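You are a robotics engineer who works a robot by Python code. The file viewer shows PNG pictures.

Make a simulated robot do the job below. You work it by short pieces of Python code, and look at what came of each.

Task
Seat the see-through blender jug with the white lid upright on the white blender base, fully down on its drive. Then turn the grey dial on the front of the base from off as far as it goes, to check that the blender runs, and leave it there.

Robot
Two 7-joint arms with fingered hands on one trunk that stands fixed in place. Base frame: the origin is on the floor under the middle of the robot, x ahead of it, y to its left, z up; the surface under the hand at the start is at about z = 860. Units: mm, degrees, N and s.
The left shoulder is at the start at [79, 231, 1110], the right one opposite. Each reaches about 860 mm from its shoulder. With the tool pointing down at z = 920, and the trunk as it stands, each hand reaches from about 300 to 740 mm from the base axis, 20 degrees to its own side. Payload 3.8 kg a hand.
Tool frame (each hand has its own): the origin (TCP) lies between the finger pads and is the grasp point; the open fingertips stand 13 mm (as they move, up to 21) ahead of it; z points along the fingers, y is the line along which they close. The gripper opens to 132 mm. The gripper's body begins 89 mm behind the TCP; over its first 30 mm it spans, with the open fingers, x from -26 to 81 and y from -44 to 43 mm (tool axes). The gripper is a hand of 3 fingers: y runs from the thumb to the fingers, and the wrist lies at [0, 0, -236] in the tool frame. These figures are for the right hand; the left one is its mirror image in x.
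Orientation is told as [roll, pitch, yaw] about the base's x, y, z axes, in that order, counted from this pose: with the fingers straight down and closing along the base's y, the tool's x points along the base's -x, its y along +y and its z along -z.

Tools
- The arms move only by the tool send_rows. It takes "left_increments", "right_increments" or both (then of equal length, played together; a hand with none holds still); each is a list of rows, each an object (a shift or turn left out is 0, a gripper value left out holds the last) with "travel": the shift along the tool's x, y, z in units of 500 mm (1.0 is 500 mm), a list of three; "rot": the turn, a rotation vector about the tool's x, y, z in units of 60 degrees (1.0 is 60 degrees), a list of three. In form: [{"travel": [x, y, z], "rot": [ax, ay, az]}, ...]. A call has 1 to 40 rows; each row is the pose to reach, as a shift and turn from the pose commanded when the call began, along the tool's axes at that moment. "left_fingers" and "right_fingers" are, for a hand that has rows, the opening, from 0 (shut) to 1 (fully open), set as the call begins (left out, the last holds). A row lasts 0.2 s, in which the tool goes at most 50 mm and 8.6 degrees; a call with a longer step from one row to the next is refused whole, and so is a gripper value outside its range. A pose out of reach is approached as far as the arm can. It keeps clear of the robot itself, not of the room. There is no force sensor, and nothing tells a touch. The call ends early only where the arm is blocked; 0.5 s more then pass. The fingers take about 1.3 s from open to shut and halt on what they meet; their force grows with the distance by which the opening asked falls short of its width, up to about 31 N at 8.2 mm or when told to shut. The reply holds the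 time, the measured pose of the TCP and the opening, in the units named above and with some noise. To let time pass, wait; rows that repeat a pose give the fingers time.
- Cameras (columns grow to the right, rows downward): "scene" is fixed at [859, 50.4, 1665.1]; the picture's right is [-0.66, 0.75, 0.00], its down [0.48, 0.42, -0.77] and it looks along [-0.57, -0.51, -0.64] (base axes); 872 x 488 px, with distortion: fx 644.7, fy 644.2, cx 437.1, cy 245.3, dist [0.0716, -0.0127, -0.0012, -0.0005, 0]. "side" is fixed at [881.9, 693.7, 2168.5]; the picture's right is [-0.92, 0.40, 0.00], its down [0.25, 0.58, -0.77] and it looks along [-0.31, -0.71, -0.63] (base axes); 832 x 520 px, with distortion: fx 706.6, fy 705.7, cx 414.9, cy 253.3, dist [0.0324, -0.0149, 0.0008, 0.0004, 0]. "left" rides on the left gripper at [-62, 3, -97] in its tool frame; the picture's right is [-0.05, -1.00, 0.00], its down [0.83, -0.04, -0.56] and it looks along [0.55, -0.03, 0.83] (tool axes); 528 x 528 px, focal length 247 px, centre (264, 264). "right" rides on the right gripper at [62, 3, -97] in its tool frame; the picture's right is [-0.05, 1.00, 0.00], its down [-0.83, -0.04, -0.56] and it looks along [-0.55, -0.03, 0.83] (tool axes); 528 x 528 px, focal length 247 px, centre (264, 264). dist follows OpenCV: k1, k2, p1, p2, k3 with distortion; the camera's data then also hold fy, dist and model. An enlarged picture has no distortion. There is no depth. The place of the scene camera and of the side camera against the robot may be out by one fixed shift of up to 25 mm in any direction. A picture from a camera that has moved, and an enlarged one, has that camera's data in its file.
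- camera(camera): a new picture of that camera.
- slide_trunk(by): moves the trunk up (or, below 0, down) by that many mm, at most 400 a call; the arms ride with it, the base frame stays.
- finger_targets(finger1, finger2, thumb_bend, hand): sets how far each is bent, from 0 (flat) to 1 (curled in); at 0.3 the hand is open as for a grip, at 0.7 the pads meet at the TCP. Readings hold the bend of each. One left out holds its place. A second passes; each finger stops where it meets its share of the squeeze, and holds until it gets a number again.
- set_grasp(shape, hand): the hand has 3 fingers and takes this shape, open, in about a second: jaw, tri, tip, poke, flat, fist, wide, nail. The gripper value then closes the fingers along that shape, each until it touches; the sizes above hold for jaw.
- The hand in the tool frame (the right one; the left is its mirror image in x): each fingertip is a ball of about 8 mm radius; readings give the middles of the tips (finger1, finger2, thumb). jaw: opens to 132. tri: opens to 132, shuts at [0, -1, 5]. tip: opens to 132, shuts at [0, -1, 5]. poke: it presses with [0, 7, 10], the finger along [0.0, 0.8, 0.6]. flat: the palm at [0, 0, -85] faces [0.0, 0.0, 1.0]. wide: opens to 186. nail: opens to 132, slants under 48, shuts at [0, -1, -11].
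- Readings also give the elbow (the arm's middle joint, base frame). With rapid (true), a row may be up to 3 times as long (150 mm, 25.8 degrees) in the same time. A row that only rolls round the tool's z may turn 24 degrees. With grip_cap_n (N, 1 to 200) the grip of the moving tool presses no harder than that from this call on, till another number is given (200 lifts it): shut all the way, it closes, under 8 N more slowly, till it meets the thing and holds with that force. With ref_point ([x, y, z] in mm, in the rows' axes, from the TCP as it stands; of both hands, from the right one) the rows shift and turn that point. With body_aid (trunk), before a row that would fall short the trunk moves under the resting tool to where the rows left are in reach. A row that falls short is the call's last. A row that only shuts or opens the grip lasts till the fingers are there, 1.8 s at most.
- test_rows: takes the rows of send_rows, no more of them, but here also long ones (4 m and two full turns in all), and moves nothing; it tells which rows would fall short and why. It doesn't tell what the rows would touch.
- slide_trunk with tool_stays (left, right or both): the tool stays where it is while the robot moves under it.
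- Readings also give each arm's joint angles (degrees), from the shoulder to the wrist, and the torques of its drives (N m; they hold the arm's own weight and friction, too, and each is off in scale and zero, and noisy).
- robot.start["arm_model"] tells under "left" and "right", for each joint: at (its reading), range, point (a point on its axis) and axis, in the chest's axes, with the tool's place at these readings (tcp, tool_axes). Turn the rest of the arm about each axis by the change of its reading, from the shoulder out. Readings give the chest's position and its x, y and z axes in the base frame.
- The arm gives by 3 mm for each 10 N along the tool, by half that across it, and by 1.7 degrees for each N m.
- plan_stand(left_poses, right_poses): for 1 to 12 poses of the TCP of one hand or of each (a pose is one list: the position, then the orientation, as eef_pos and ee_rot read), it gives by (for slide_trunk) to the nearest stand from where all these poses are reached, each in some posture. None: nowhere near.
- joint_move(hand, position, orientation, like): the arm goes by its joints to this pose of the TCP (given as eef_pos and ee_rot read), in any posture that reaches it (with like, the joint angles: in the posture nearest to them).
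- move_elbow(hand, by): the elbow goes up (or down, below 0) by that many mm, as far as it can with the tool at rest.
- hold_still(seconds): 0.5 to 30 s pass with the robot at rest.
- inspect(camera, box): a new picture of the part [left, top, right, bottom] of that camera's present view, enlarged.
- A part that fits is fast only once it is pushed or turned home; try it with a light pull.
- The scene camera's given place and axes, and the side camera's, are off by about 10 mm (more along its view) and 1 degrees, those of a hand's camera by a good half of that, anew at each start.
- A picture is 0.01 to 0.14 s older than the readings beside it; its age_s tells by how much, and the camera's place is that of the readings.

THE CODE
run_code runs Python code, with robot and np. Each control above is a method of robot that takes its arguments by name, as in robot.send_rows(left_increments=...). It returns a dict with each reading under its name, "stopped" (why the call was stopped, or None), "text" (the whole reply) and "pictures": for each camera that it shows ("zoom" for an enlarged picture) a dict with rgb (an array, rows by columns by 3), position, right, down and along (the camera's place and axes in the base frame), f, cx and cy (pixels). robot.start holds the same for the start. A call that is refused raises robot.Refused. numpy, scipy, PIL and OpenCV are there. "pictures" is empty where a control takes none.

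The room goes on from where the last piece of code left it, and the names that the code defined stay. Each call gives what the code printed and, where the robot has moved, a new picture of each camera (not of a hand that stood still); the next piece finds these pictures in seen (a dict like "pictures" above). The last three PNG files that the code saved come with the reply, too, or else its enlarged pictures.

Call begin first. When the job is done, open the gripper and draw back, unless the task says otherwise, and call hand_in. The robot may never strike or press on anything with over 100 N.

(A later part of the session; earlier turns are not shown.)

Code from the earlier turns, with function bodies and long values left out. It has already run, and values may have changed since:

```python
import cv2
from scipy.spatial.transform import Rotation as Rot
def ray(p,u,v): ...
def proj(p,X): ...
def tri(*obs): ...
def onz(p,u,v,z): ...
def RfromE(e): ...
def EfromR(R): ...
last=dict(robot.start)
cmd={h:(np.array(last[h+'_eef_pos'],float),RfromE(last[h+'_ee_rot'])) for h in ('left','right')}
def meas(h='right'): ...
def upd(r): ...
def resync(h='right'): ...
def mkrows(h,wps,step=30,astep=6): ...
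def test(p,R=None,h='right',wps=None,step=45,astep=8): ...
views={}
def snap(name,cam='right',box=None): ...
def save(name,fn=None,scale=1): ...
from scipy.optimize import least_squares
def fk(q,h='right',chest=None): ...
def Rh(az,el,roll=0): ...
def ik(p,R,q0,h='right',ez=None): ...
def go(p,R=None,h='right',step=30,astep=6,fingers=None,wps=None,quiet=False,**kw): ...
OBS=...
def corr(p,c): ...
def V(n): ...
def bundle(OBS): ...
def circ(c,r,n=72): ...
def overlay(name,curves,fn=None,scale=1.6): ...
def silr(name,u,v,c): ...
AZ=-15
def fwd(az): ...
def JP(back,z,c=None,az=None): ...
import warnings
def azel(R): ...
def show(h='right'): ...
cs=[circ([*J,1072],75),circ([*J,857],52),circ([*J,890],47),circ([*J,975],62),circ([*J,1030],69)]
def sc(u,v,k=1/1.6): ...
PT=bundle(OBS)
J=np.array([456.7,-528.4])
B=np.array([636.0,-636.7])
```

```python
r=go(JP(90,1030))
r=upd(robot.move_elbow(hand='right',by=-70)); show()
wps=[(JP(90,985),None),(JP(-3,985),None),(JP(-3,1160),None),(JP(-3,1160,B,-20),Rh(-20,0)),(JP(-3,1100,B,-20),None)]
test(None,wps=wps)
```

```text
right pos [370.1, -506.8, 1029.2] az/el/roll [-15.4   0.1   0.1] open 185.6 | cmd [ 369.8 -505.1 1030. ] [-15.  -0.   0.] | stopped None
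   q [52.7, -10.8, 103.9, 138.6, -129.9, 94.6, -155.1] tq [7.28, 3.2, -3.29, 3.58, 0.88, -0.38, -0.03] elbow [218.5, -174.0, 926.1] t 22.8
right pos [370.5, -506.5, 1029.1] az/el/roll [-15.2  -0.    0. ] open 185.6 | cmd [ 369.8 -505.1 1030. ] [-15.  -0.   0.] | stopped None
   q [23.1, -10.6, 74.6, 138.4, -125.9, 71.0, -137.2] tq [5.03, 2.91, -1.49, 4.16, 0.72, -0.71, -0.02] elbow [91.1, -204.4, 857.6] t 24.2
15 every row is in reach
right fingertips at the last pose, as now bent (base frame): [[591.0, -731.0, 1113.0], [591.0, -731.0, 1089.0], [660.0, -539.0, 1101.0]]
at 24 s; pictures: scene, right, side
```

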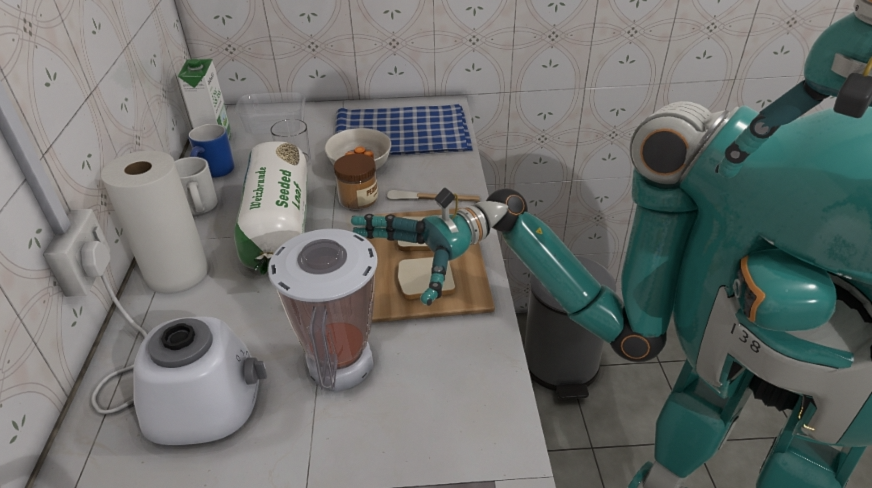

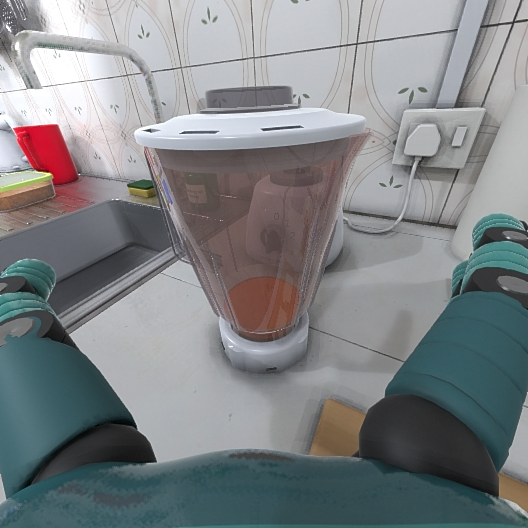

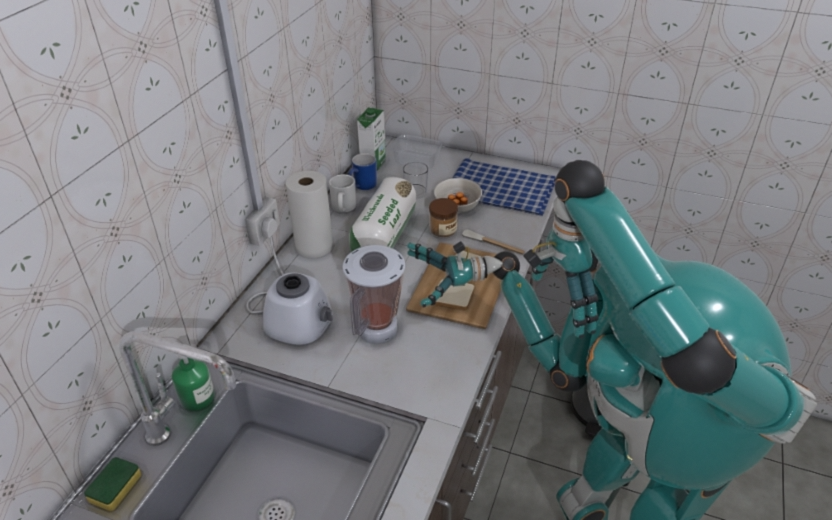

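```python
r=go(JP(80,988),step=20)
r=go(JP(40,988),step=15)
r=go(JP(-4,988),step=12)
snap('r7')
z=robot.inspect(camera="scene",box=[230,200,620,420])
z=robot.inspect(camera="side",box=[320,220,580,400])
```

```text
right pos [381.2, -508.5, 985.2] az/el/roll [-15.2  -0.2   0. ] open 185.6 | cmd [ 379.4 -507.7  988. ] [-15.  -0.   0.] | stopped None
   q [-1.9, -1.5, 49.1, 131.3, -124.5, 42.2, -127.6] tq [1.97, 3.77, 0.66, 5.33, 0.28, -0.7, 0.03] elbow [-35.1, -255.6, 853.7] t 26.0
right pos [418.8, -520.6, 988.9] az/el/roll [-15.2  -0.    0. ] open 185.6 | cmd [ 418.1 -518.   988. ] [-15.  -0.   0.] | stopped None
   q [4.2, 1.5, 48.3, 126.2, -129.2, 42.4, -125.9] tq [3.01, 4.52, 0.56, 5.56, 0.26, -0.63, 0.07] elbow [1.4, -272.6, 851.4] t 26.9
right pos [461.9, -532.5, 986.3] az/el/roll [-15.1  -0.1   0. ] open 185.6 | cmd [ 460.6 -529.4  988. ] [-15.  -0.   0.] | stopped None
   q [10.1, 4.7, 47.1, 119.3, -132.8, 41.2, -125.5] tq [4.92, 5.72, 0.55, 5.62, 0.33, -0.71, 0.03] elbow [35.0, -289.0, 854.0] t 28.1
at 28 s; pictures: scene, right, side, 050_zoom.png, 051_zoom.png
```

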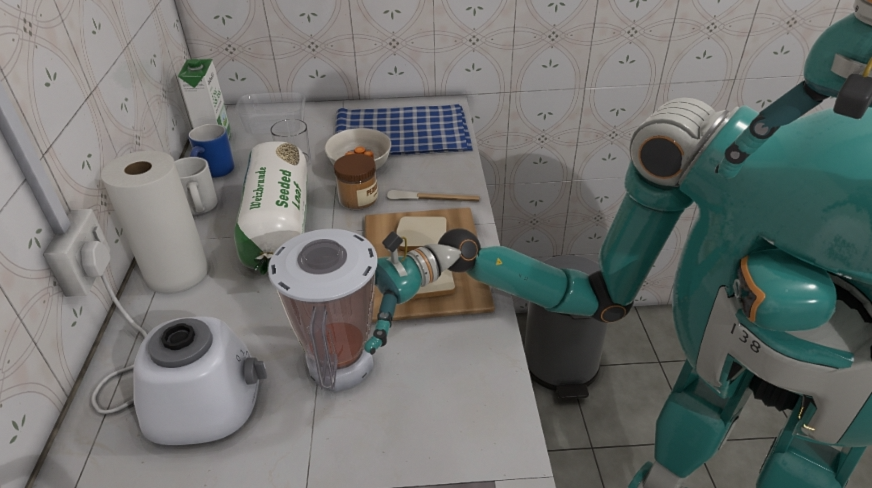

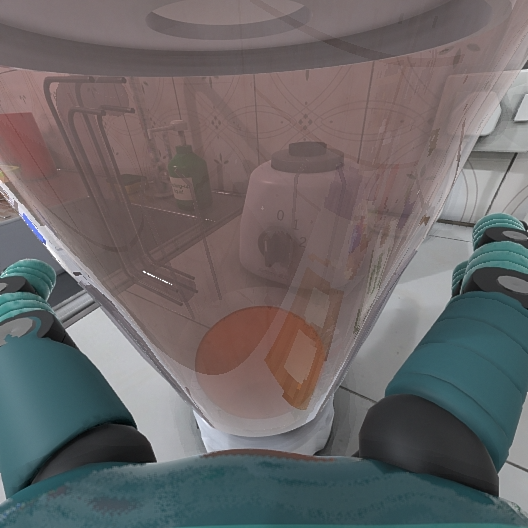

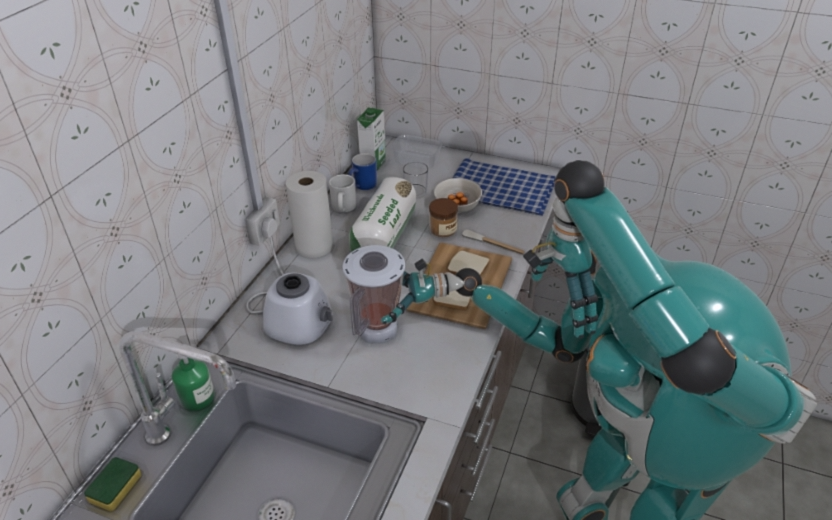

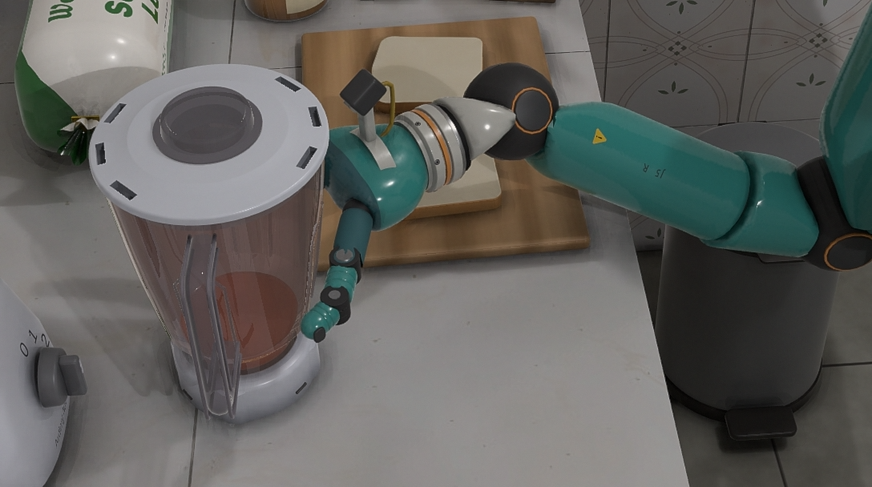

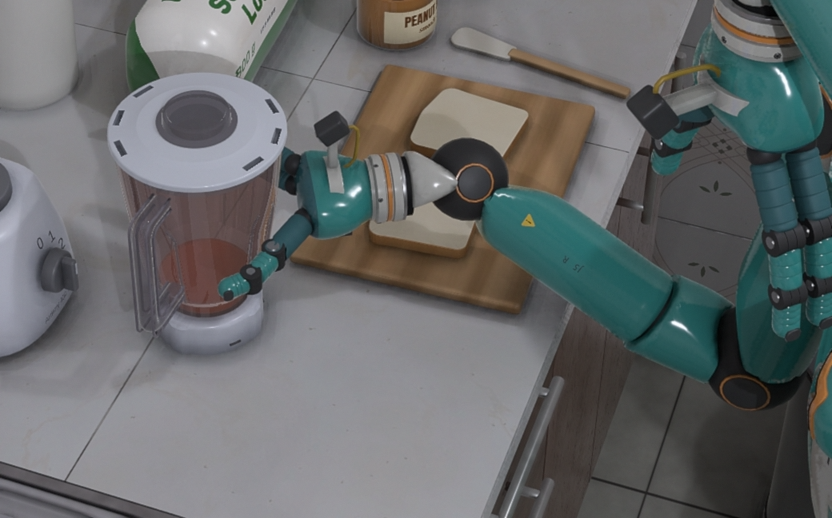

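```python
def rs(h='right',n=3):
    ps=[];Rs=[]
    for i in range(n):
        upd(robot.camera(camera='side')); p,R=meas(h); ps.append(p); Rs.append(R)
    cmd[h]=(np.mean(ps,0),Rot.from_matrix(Rs).mean().as_matrix())
rs()
r=go(JP(-6,988),Rh(AZ,0),fingers=0.75)
r=upd(robot.hold_still(seconds=0.6)); show(); print(last['right_fingertips'],last['right_bend'])
snap('r8')
cs=[circ([*J,1081],75),circ([*J,861],52),circ([*J,895],49),circ([*J,988],63),circ([*J,1030],68)]
overlay('r8',cs)
snap('s1z','scene',[230,200,480,420]); save('s1z')
```

```text
right pos [461.8, -528.3, 989.1] az/el/roll [-15.2  -0.1  -0. ] open 155.8 | cmd [ 462.5 -530.   988. ] [-15.  -0.   0.] | stopped None
   q [10.4, 4.4, 47.0, 119.9, -133.5, 41.6, -125.1] tq [4.88, 5.22, 0.23, 5.4, 0.34, -0.73, 0.03] elbow [36.5, -287.6, 849.2] t 28.8
right pos [461.8, -528.4, 988.9] az/el/roll [-15.2  -0.    0. ] open 137.0 | cmd [ 462.5 -530.   988. ] [-15.  -0.   0.] | stopped None
   q [10.4, 4.4, 47.0, 119.9, -133.5, 41.5, -125.1] tq [4.45, 5.9, 0.32, 5.41, 0.35, -0.76, 0.05] elbow [36.5, -287.6, 849.2] t 29.7
[[12.1, 75.6, 4.3], [-12.2, 76.1, 3.8], [0.4, -74.8, 4.2]] [0.29, 0.29, 0.3]
at 30 s; pictures: scene, right, side, r8_ov.png, s1z.png
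```

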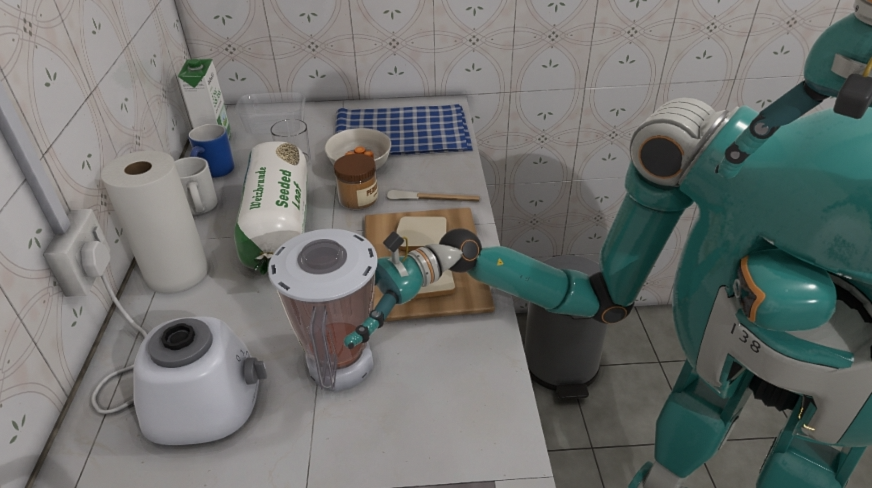

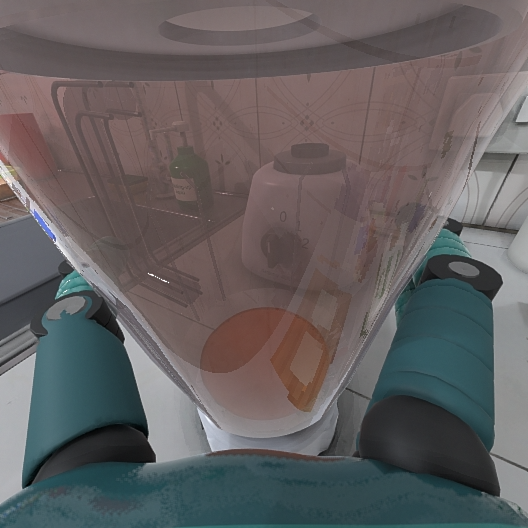

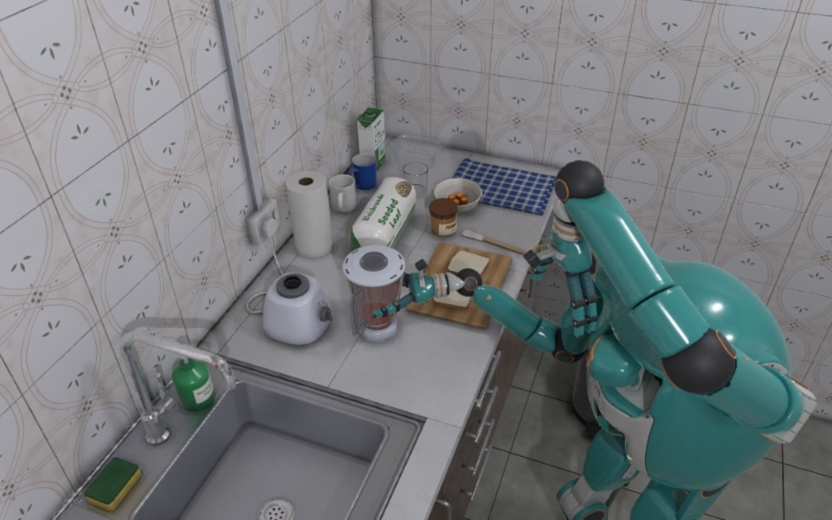

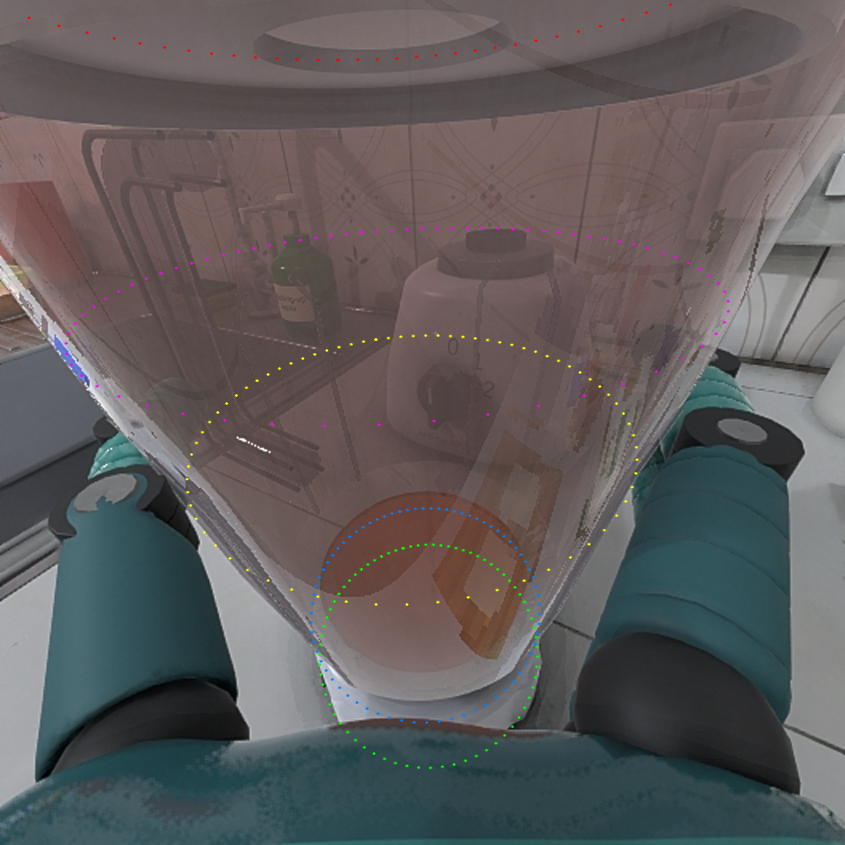

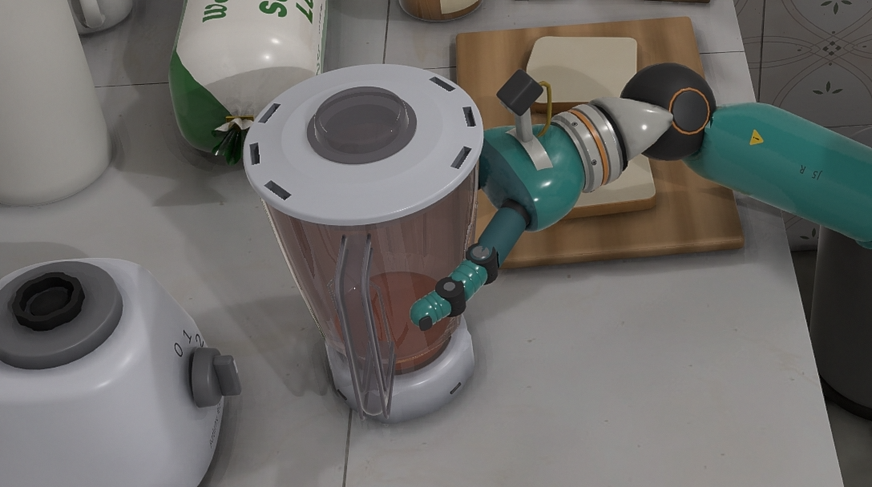

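```python
r=go(cmd['right'][0],fingers=0.0)
r=upd(robot.hold_still(seconds=0.8)); show(); print(last['right_fingertips'],last['right_bend'])
snap('r9'); snap('s2z','scene',[230,200,480,420]); save('s2z'); G0=meas()
r=go(cmd['right'][0]+[0,0,18],step=4)
r=upd(robot.hold_still(seconds=0.8)); show(); print(last['right_fingertips'],last['right_bend'])
snap('r10'); snap('s3z','scene',[230,200,480,420]); save('s3z')
```

```text
right pos [461.6, -528.3, 989.0] az/el/roll [-15.1  -0.    0. ] open 127.4 | cmd [ 462.5 -530.   988. ] [-15.  -0.   0.] | stopped None
   q [10.3, 4.4, 47.0, 119.9, -133.4, 41.5, -125.1] tq [4.6, 6.15, 0.21, 5.19, 0.46, -0.83, -0.02] elbow [36.5, -287.6, 849.2] t 30.6
right pos [461.7, -528.1, 988.7] az/el/roll [-15.2  -0.1   0. ] open 122.6 | cmd [ 462.5 -530.   988. ] [-15.  -0.   0.] | stopped None
   q [10.3, 4.3, 47.0, 119.9, -133.5, 41.5, -125.2] tq [5.32, 5.52, 1.04, 5.54, 0.26, -1.2, 0.03] elbow [36.5, -287.6, 849.2] t 31.4
[[12.6, 68.3, 5.6], [-12.0, 63.8, 6.2], [-0.1, -66.9, 5.6]] [0.33, 0.36, 0.32]
right pos [461.6, -528.9, 1006.4] az/el/roll [-15.3  -0.   -0. ] open 122.0 | cmd [ 462.5 -530.  1006. ] [-15.  -0.   0.] | stopped None
   q [12.2, 4.8, 48.3, 122.1, -135.7, 45.0, -122.7] tq [7.42, 7.7, 0.34, 7.86, 0.84, -1.88, 0.09] elbow [49.3, -291.1, 855.7] t 32.6
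right pos [461.7, -528.9, 1006.0] az/el/roll [-15.1  -0.1  -0.1] open 121.5 | cmd [ 462.5 -530.  1006. ] [-15.  -0.   0.] | stopped None
   q [12.1, 4.8, 48.3, 122.0, -135.7, 45.0, -122.7] tq [6.84, 6.86, 0.3, 7.84, 0.9, -1.95, 0.05] elbow [49.3, -291.1, 855.7] t 33.4
[[12.6, 68.4, 5.4], [-12.0, 63.8, 6.2], [0.6, -67.3, 5.7]] [0.33, 0.36, 0.33]
at 33 s; pictures: scene, right, side, s2z.png, s3z.png
```

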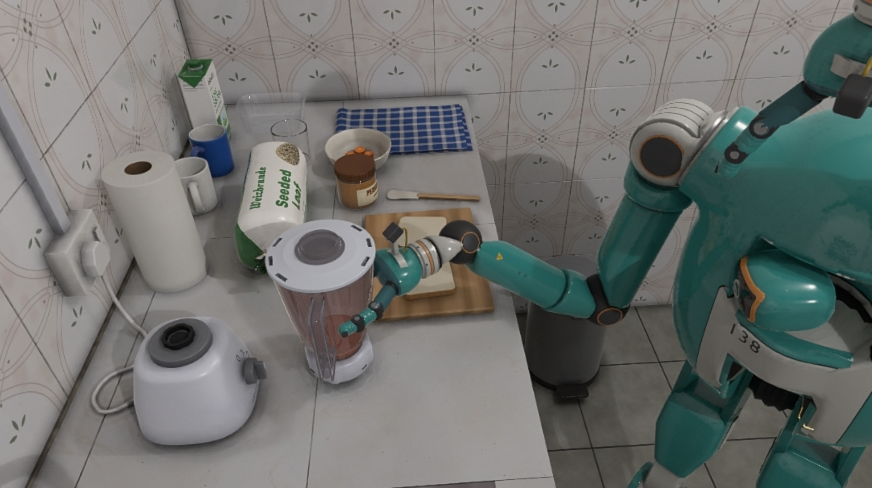

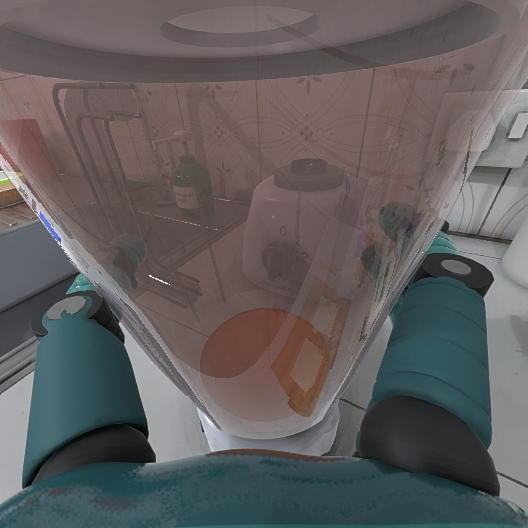

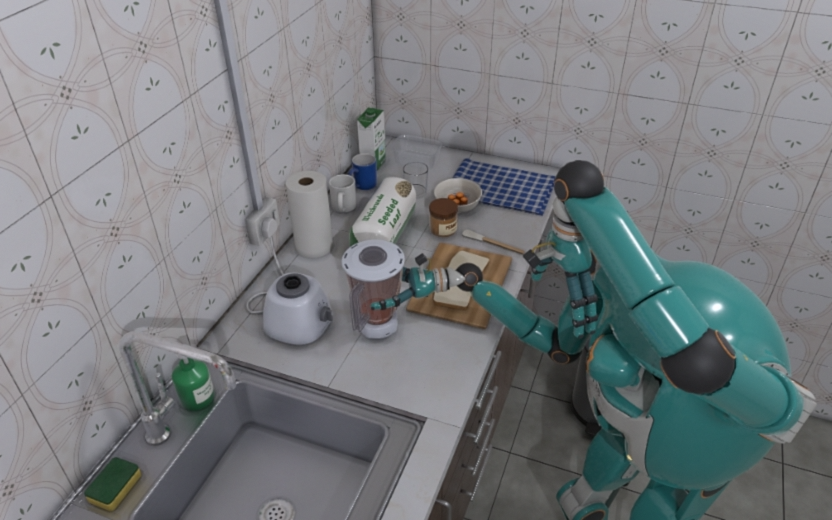

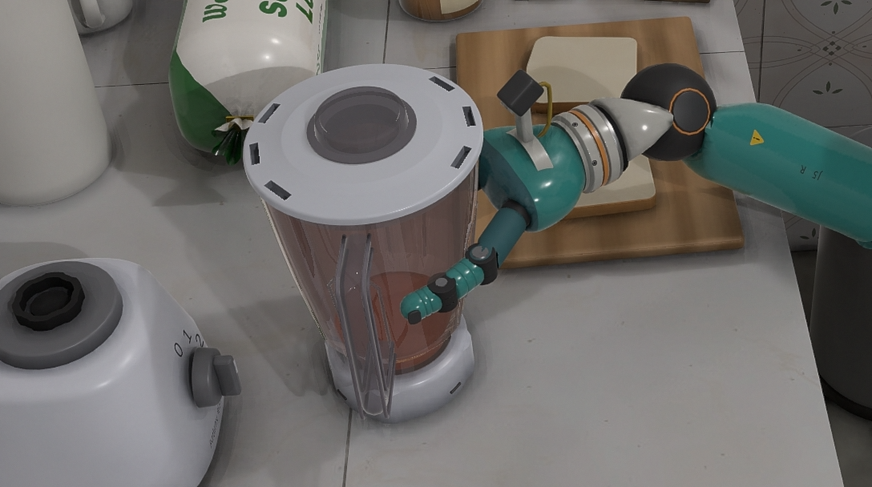

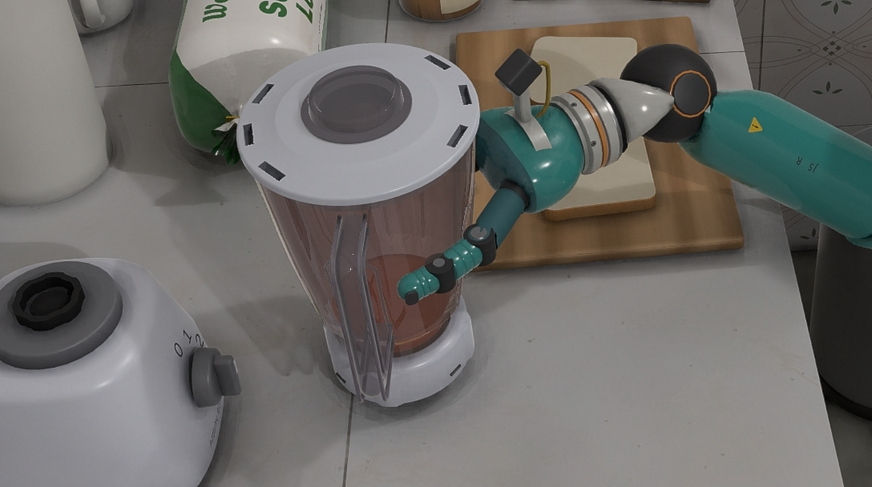

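```python
off=np.r_[G0[0][:2]-J,0]; print('tcp minus axis',off)
T=np.array([*B,0])+off
wps=[(cmd['right'][0]*[1,1,0]+[0,0,1165],None),(T+[0,0,1165],None)]
test(None,wps=wps+[(T+[0,0,1105],None)])
r=go(wps[0][0],step=12)
print(last['right_fingertips'])
r=go(wps[1][0],step=10)
r=upd(robot.hold_still(seconds=0.8)); show(); print(last['right_fingertips'],last['right_bend'])
snap('r11'); snap('s4z','scene',[40,110,300,400]); save('s4z'); snap('d4z','side',[220,160,370,340]); save('d4z')
```

```text
tcp minus axis [5.  0.3 0. ]
11 every row is in reach
right fingertips at the last pose, as now bent (base frame): [[628.0, -702.0, 1119.0], [629.0, -698.0, 1095.0], [663.0, -572.0, 1107.0]]
right pos [462.6, -527.6, 1165.1] az/el/roll [-15.2   0.   -0. ] open 121.1 | cmd [ 462.5 -530.  1165. ] [-15.  -0.   0.] | stopped None
   q [27.9, 20.9, 51.8, 131.8, -147.0, 72.4, -102.0] tq [9.73, 10.31, 0.11, 5.1, 0.37, -2.17, 0.1] elbow [141.8, -365.4, 899.5] t 36.5
[[12.6, 68.4, 5.4], [-11.7, 63.4, 6.2], [0.6, -67.3, 5.7]]
right pos [639.6, -633.5, 1166.4] az/el/roll [-15.2  -0.1  -0.1] open 121.6 | cmd [ 641.  -636.4 1165. ] [-15.  -0.   0.] | stopped None
   q [47.3, 34.5, 45.1, 82.1, -145.0, 48.9, -117.9] tq [14.71, 12.78, 0.42, 7.83, 0.76, -1.96, 0.11] elbow [232.0, -408.1, 992.4] t 41.3
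right pos [640.0, -634.0, 1167.2] az/el/roll [-15.2  -0.   -0.1] open 121.9 | cmd [ 641.  -636.4 1165. ] [-15.  -0.   0.] | stopped None
   q [47.3, 34.5, 45.1, 82.1, -145.0, 48.9, -117.9] tq [15.13, 13.19, 0.5, 7.49, 0.83, -2.04, 0.09] elbow [232.0, -408.1, 992.4] t 42.1
[[11.9, 66.8, 7.6], [-11.7, 63.4, 6.2], [-0.4, -67.4, 7.1]] [0.34, 0.37, 0.33]
at 42 s; pictures: scene, right, side, s4z.png, d4z.png
```

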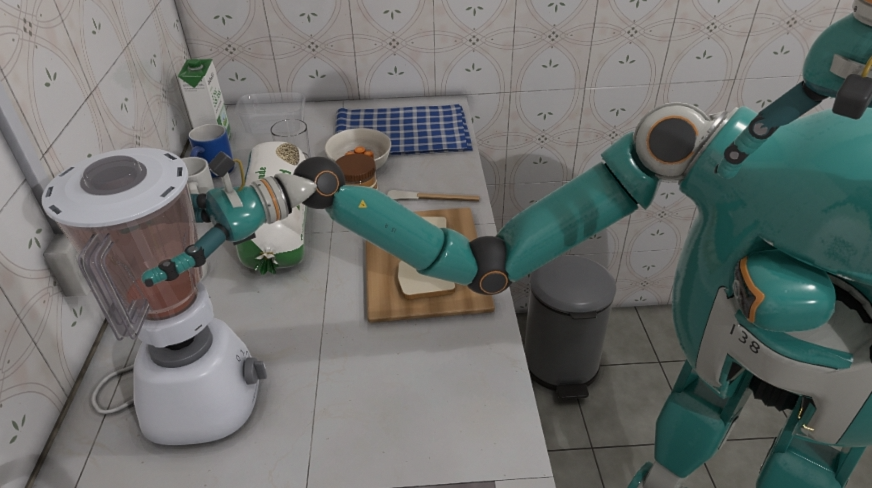

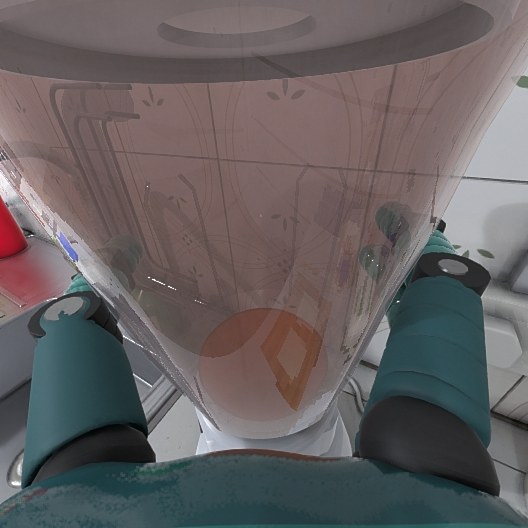

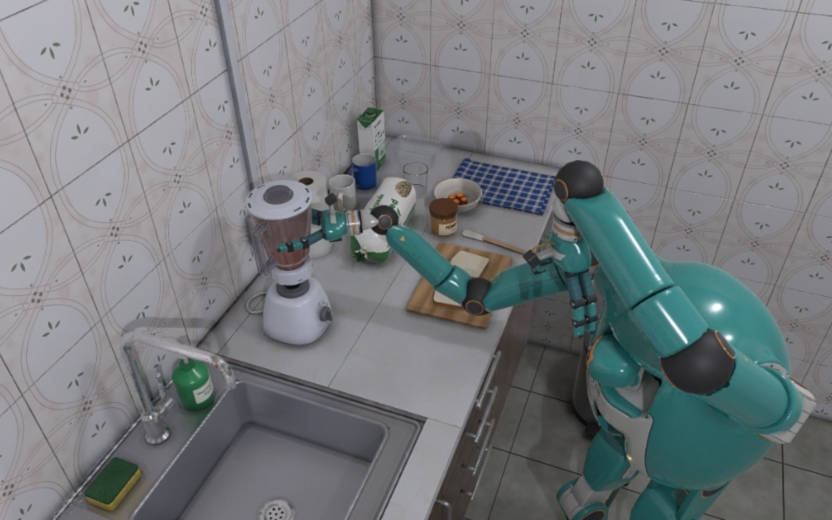

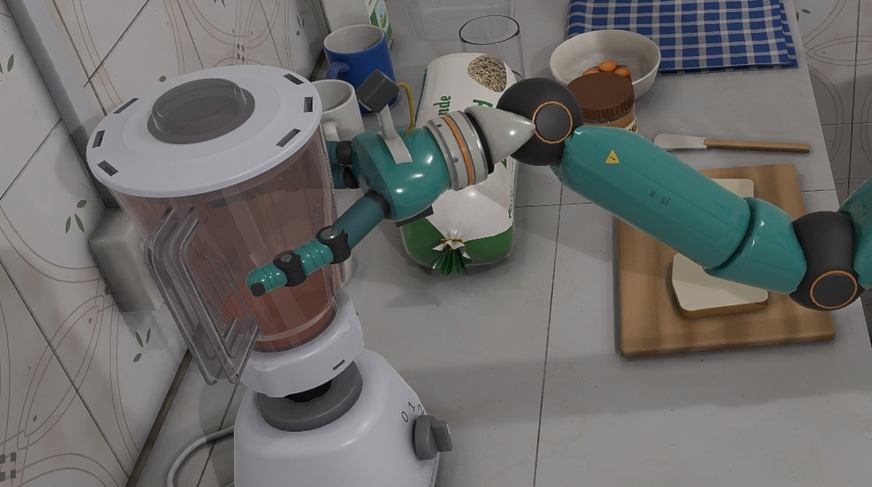

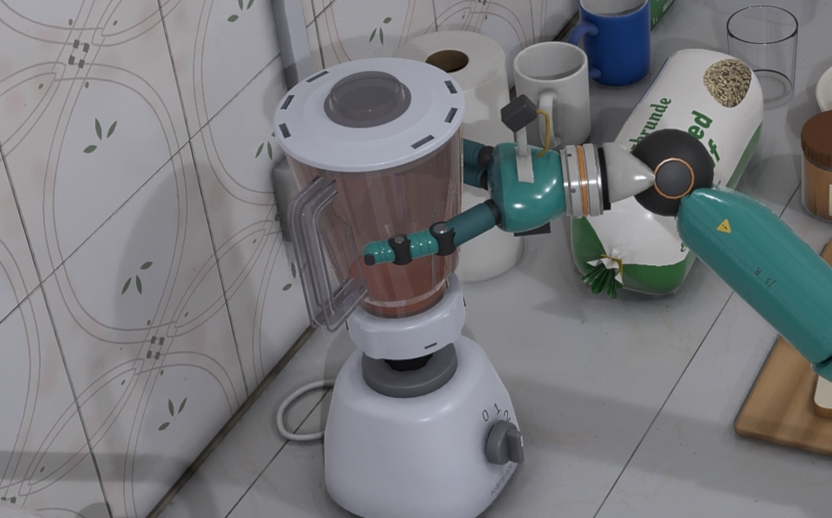

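```python
JM={k:PT[k]-np.array([*J,861.]) for k in ['F1','F2','F3','N1','N2','N3','fs2']}
def blob(name,uv,rad):
    g=views[name]['rgb'].astype(float).mean(2); u,v=int(round(uv[0])),int(round(uv[1]))
    H,W=g.shape
    if not(rad<=u<W-rad and rad<=v<H-rad): return None
    w=g[v-rad:v+rad+1,u-rad:u+rad+1]; bg=np.percentile(w,65)
    m=(w<bg*0.78).astype(np.uint8); n,lab,st,ce=cv2.connectedComponentsWithStats(m)
    best=None
    for i in range(1,n):
        x,y,ww,hh,a=st[i]
        if a<12 or x==0 or y==0 or x+ww==2*rad+1 or y+hh==2*rad+1: continue
        d=np.hypot(*(ce[i]-rad))
        if best is None or d<best[0]: best=(d,ce[i]+[u-rad,v-rad])
    return None if best is None else best[1]
def fitjug(names,foot0,verbose=True):
    x=np.r_[foot0,0,0,0]
    for it in range(2):
        ob=[]
        for n in names:
            p=V(n)
            for k,m in JM.items():
                X=x[:3]+Rot.from_rotvec(np.radians(x[3:])).apply(m); uv=proj(p,X)[0]
                b=blob(n,uv,int(15*p['f']/np.linalg.norm(X-p['position'])))
                if b is not None: ob.append((n,k,b))
        def f(x): return np.concatenate([proj(V(n),x[:3]+Rot.from_rotvec(np.radians(x[3:])).apply(JM[k]))[0]-b for n,k,b in ob])
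        s=least_squares(f,x,loss='soft_l1'); x=s.x
    if verbose: print(names,'foot',x[:3].round(1),'rot',x[3:].round(2),'n',len(ob),[ (n,k) for n,k,b in ob if k=='fs2'],'rms px',np.sqrt(np.mean(s.fun**2)).round(2))
    return x
fitjug(['s0z','d0z'],[*J,861])
x=fitjug(['s4z','d4z'],[635,-634.3,1039])
print('B',B)
snap('s5z','scene',[115,290,255,380]); snap('d5z','side',[255,250,335,310])
def jugc(x,z,r): return x[:3]+Rot.from_rotvec(np.radians(x[3:])).apply(circ([0,0,z],r))
cs=[jugc(x,0,50),circ([*B,995],41),circ([*B,985],41)]
overlay('s5z',cs,scale=1.2); overlay('d5z',cs,scale=1.2)
```

```text
['s0z', 'd0z'] foot [ 456.8 -528.   861. ] rot [ 0.07  0.01 -0.13] n 12 [] rms px 0.24
['s4z', 'd4z'] foot [ 633.5 -636.5 1038.2] rot [0.08 0.98 0.89] n 14 [('s4z', 'fs2'), ('d4z', 'fs2')] rms px 0.51
B [ 636.  -636.7]
at 42 s; pictures: s5z_ov.png, d5z_ov.png
```

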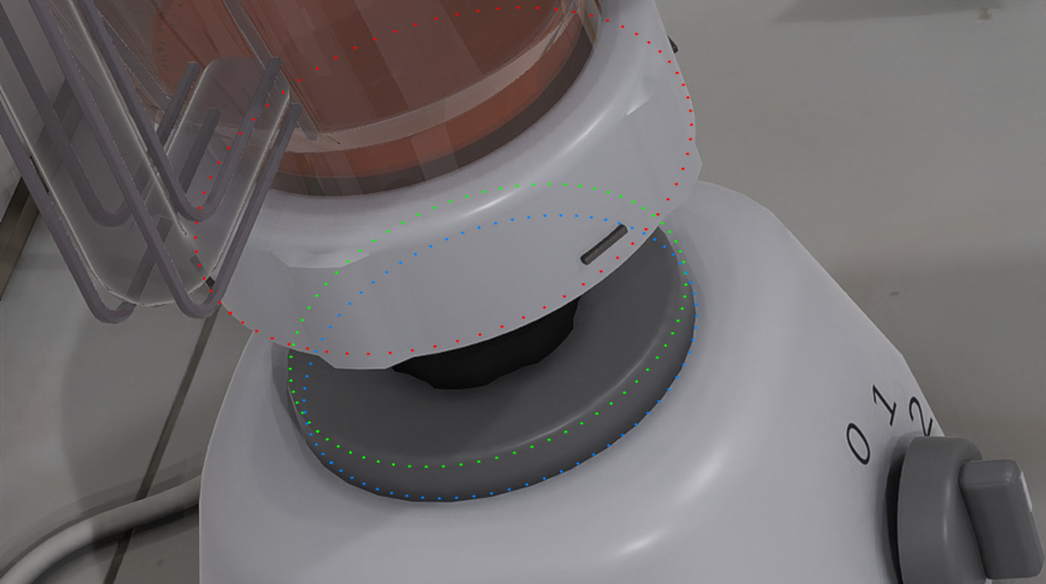

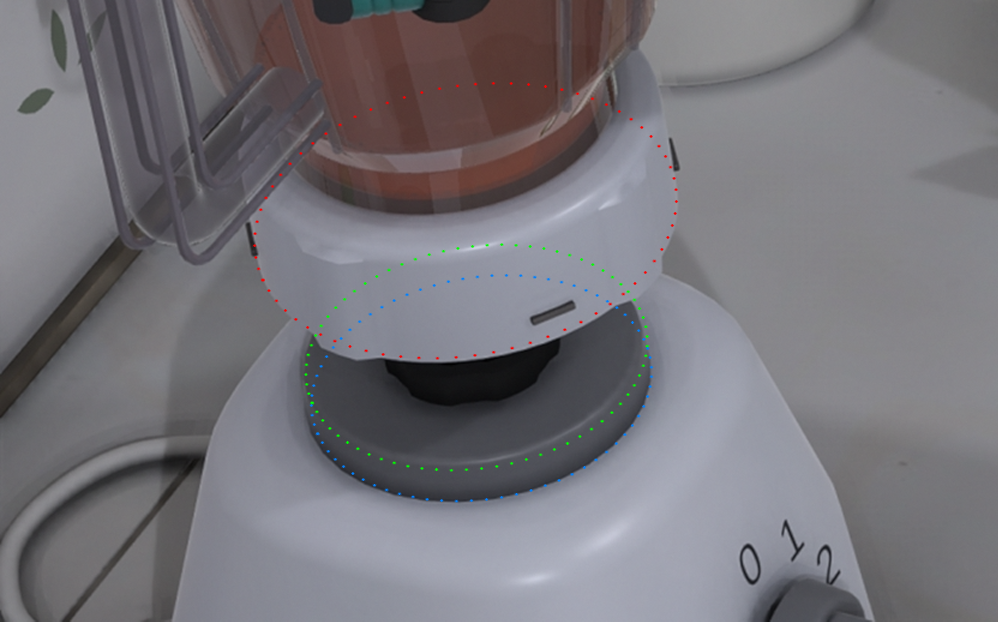

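```python
B=np.array([636.4,-636.8])
def correct(x,foot_t,step=4):
    p,R=meas(); dR=Rot.from_rotvec(np.radians([-x[3],-x[4],0])).as_matrix()
    pn=np.array(foot_t)+dR@(p-x[:3]); d=pn-p; print('shift',d.round(1))
    return go(cmd['right'][0]+d,dR@cmd['right'][1],step=step)
r=correct(x,[*B,1012])
r=upd(robot.hold_still(seconds=0.5)); show()
snap('s6z','scene',[40,130,270,400]); snap('d6z','side',[230,170,350,330])
x=fitjug(['s6z','d6z'],[*B,1012])
snap('s7z','scene',[115,290,255,380]); snap('d7z','side',[255,250,335,310])
cs=[jugc(x,0,50),circ([*B,995],41),circ([*B,985],41)]
overlay('s7z',cs,scale=1.2); overlay('d7z',cs,scale=1.2);
```

```text
shift [  0.7  -0.1 -26.1]
right pos [640.3, -634.6, 1140.6] az/el/roll [-15.2  -1.3   0.2] open 121.9 | cmd [ 641.7 -636.5 1138.9] [-15.   -1.    0.2] | stopped None
   q [44.5, 32.9, 45.0, 81.2, -141.8, 44.3, -120.5] tq [14.99, 13.04, 0.42, 8.08, 0.76, -1.91, 0.11] elbow [225.7, -402.4, 976.9] t 44.6
right pos [640.3, -634.5, 1140.6] az/el/roll [-15.2  -1.3   0.2] open 121.9 | cmd [ 641.7 -636.5 1138.9] [-15.   -1.    0.2] | stopped None
   q [44.5, 32.9, 45.0, 81.3, -141.8, 44.3, -120.5] tq [15.16, 13.35, 0.42, 7.56, 0.86, -1.97, 0.06] elbow [225.7, -402.4, 976.9] t 45.1
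['s6z', 'd6z'] foot [ 637.2 -636.3 1012.8] rot [-0.07 -0.24  0.85] n 14 [('s6z', 'fs2'), ('d6z', 'fs2')] rms px 0.51
at 45 s; pictures: scene, right, side, s7z_ov.png, d7z_ov.png
```

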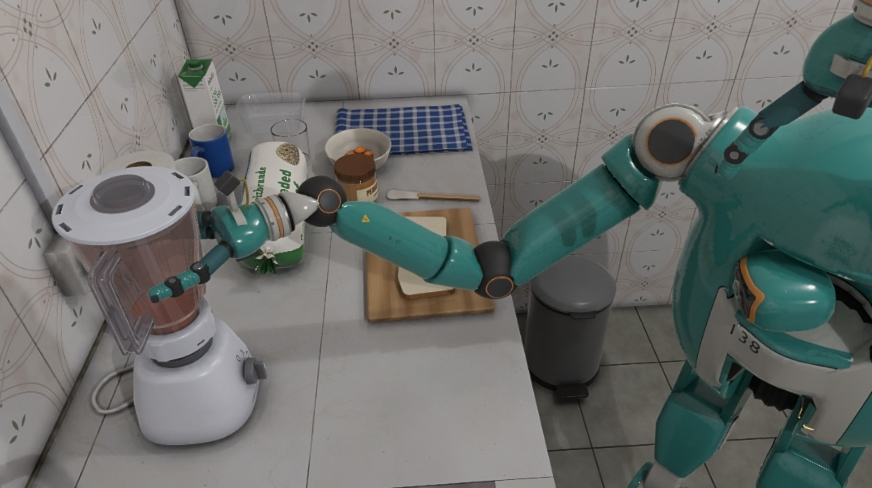

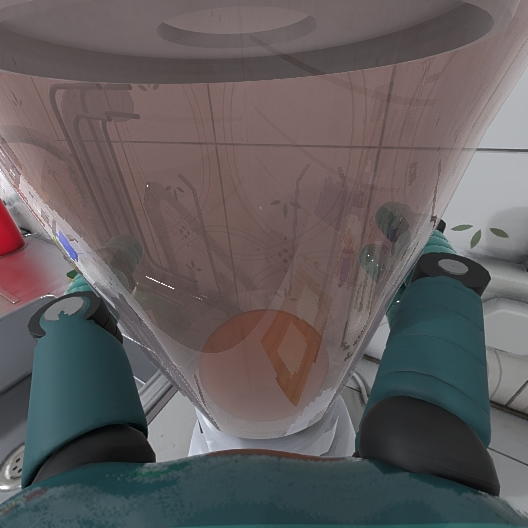

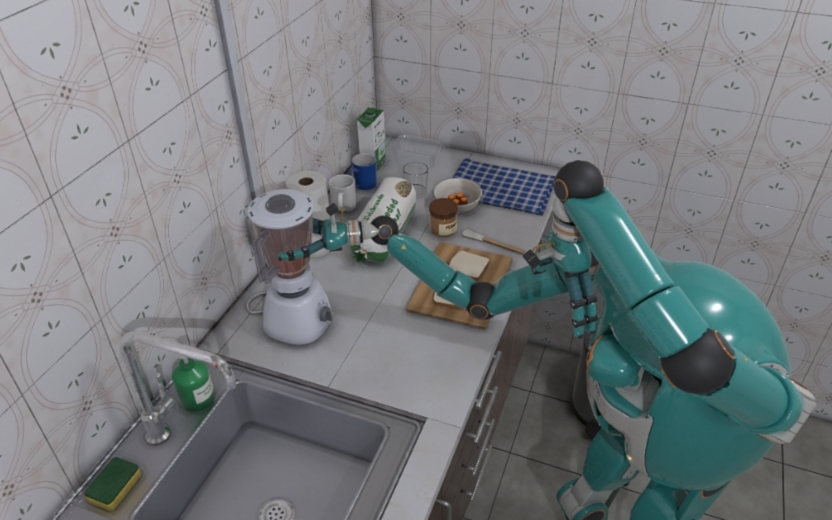

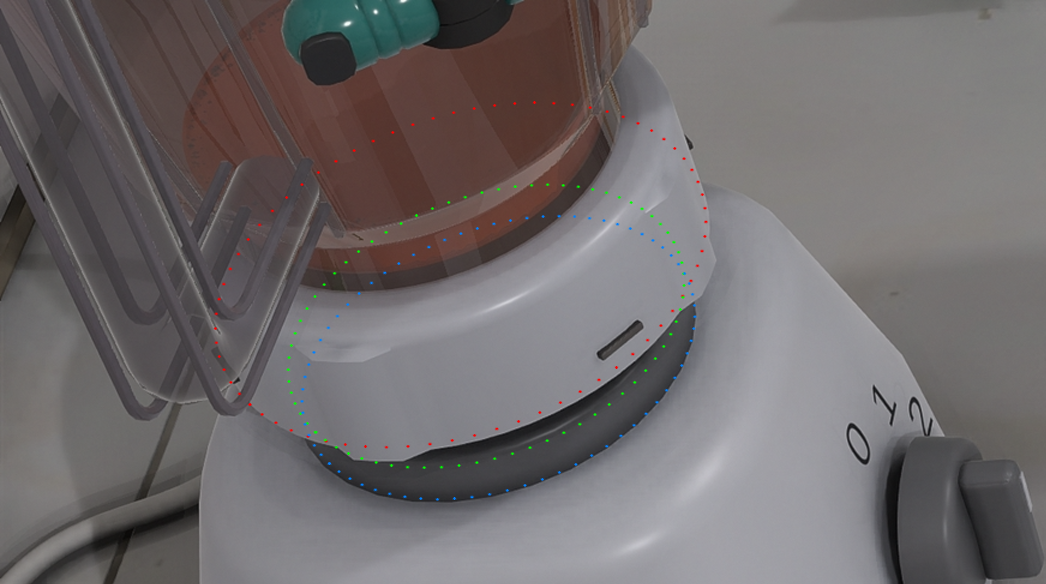

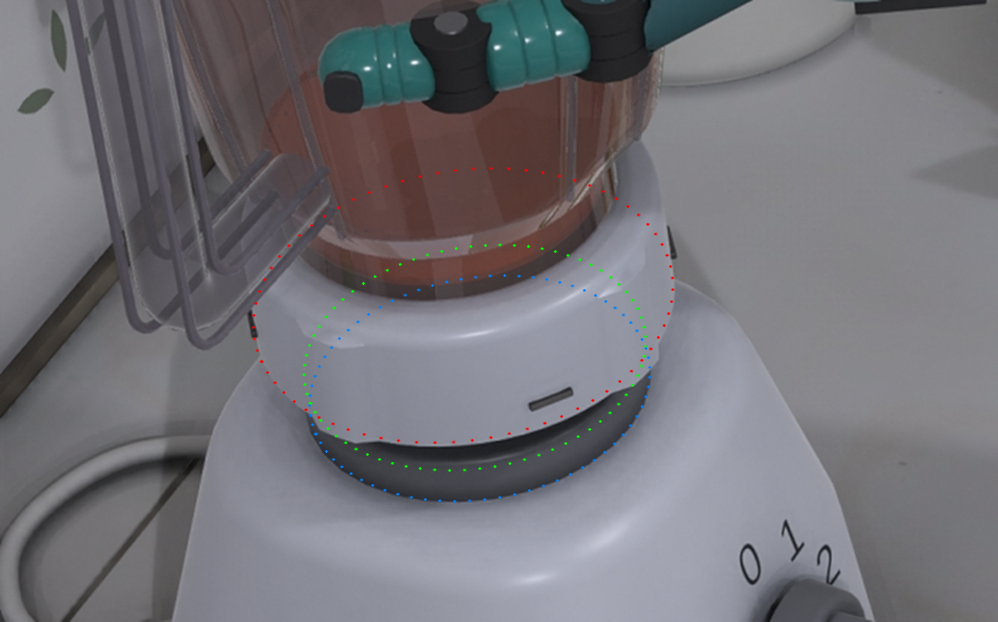

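```python
def tq(n=4,h='right'):
    t=[];ps=[]
    for i in range(n):
        upd(robot.camera(camera='side')); t.append(last[h+'_joint torques']); ps.append(last[h+'_eef_pos'])
    return np.mean(t,0),np.mean(ps,0)
t0,p0=tq(); print(t0.round(2),p0.round(1))
c=cmd['right'][0]+[-0.5,-0.4,0]
for i in range(9):
    c=c+[0,0,-4 if i<5 else -3]
    go(c,step=2,quiet=True)
    t,p=tq(3); print('cmdz',c[2].round(1),'pos',p.round(1),'foot~',round(p[2]-127.8,1),'dtq',(t-t0).round(2),azel(meas()[1]))
    if t[5]-t0[5]>0.6: break
snap('s8z','scene',[40,130,270,400]); snap('d8z','side',[230,170,350,330])
x=fitjug(['s8z','d8z'],[*B,p[2]-127.8])
snap('s9z','scene',[115,290,255,380]); snap('d9z','side',[255,250,335,310])
save('s9z'); save('d9z')
```

```text
[15.16 13.35  0.42  7.56  0.86 -1.97  0.06] [ 640.3 -634.5 1140.6]
cmdz 1134.9 pos [ 640.2 -635.9 1136.5] foot~ 1008.7 dtq [-0.22  0.77 -0.06  0.16  0.1  -0.13 -0.05] [-15.   -1.2   0.2]
cmdz 1130.9 pos [ 639.7 -635.9 1132.7] foot~ 1004.9 dtq [-0.46 -0.04  0.04  0.63  0.05 -0.11 -0.03] [-15.4  -1.3   0.1]
cmdz 1126.9 pos [ 640.2 -635.4 1129.5] foot~ 1001.7 dtq [ 0.35  0.07 -0.39  0.27  0.13 -0.09 -0.04] [-15.4  -1.2   0.1]
cmdz 1122.9 pos [ 640.4 -635.1 1125.5] foot~ 997.7 dtq [-0.52  0.54 -0.1   0.43  0.09 -0.03 -0.02] [-15.2  -1.3   0.1]
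cmdz 1118.9 pos [ 639.4 -635.5 1120.4] foot~ 992.6 dtq [-0.35  0.51 -0.05  0.33  0.09 -0.1   0.  ] [-15.1  -1.2   0.2]
cmdz 1115.9 pos [ 639.  -634.6 1120. ] foot~ 992.2 dtq [-2.86 -2.32 -0.73 -1.69 -0.22  0.9   0.02] [-15.3  -1.5   0.1]
['s8z', 'd8z'] foot [ 636.5 -636.2  992.6] rot [-0.2  -0.43  1.05] n 14 [('s8z', 'fs2'), ('d8z', 'fs2')] rms px 0.45
at 50 s; pictures: scene, right, side, s9z.png, d9z.png
```

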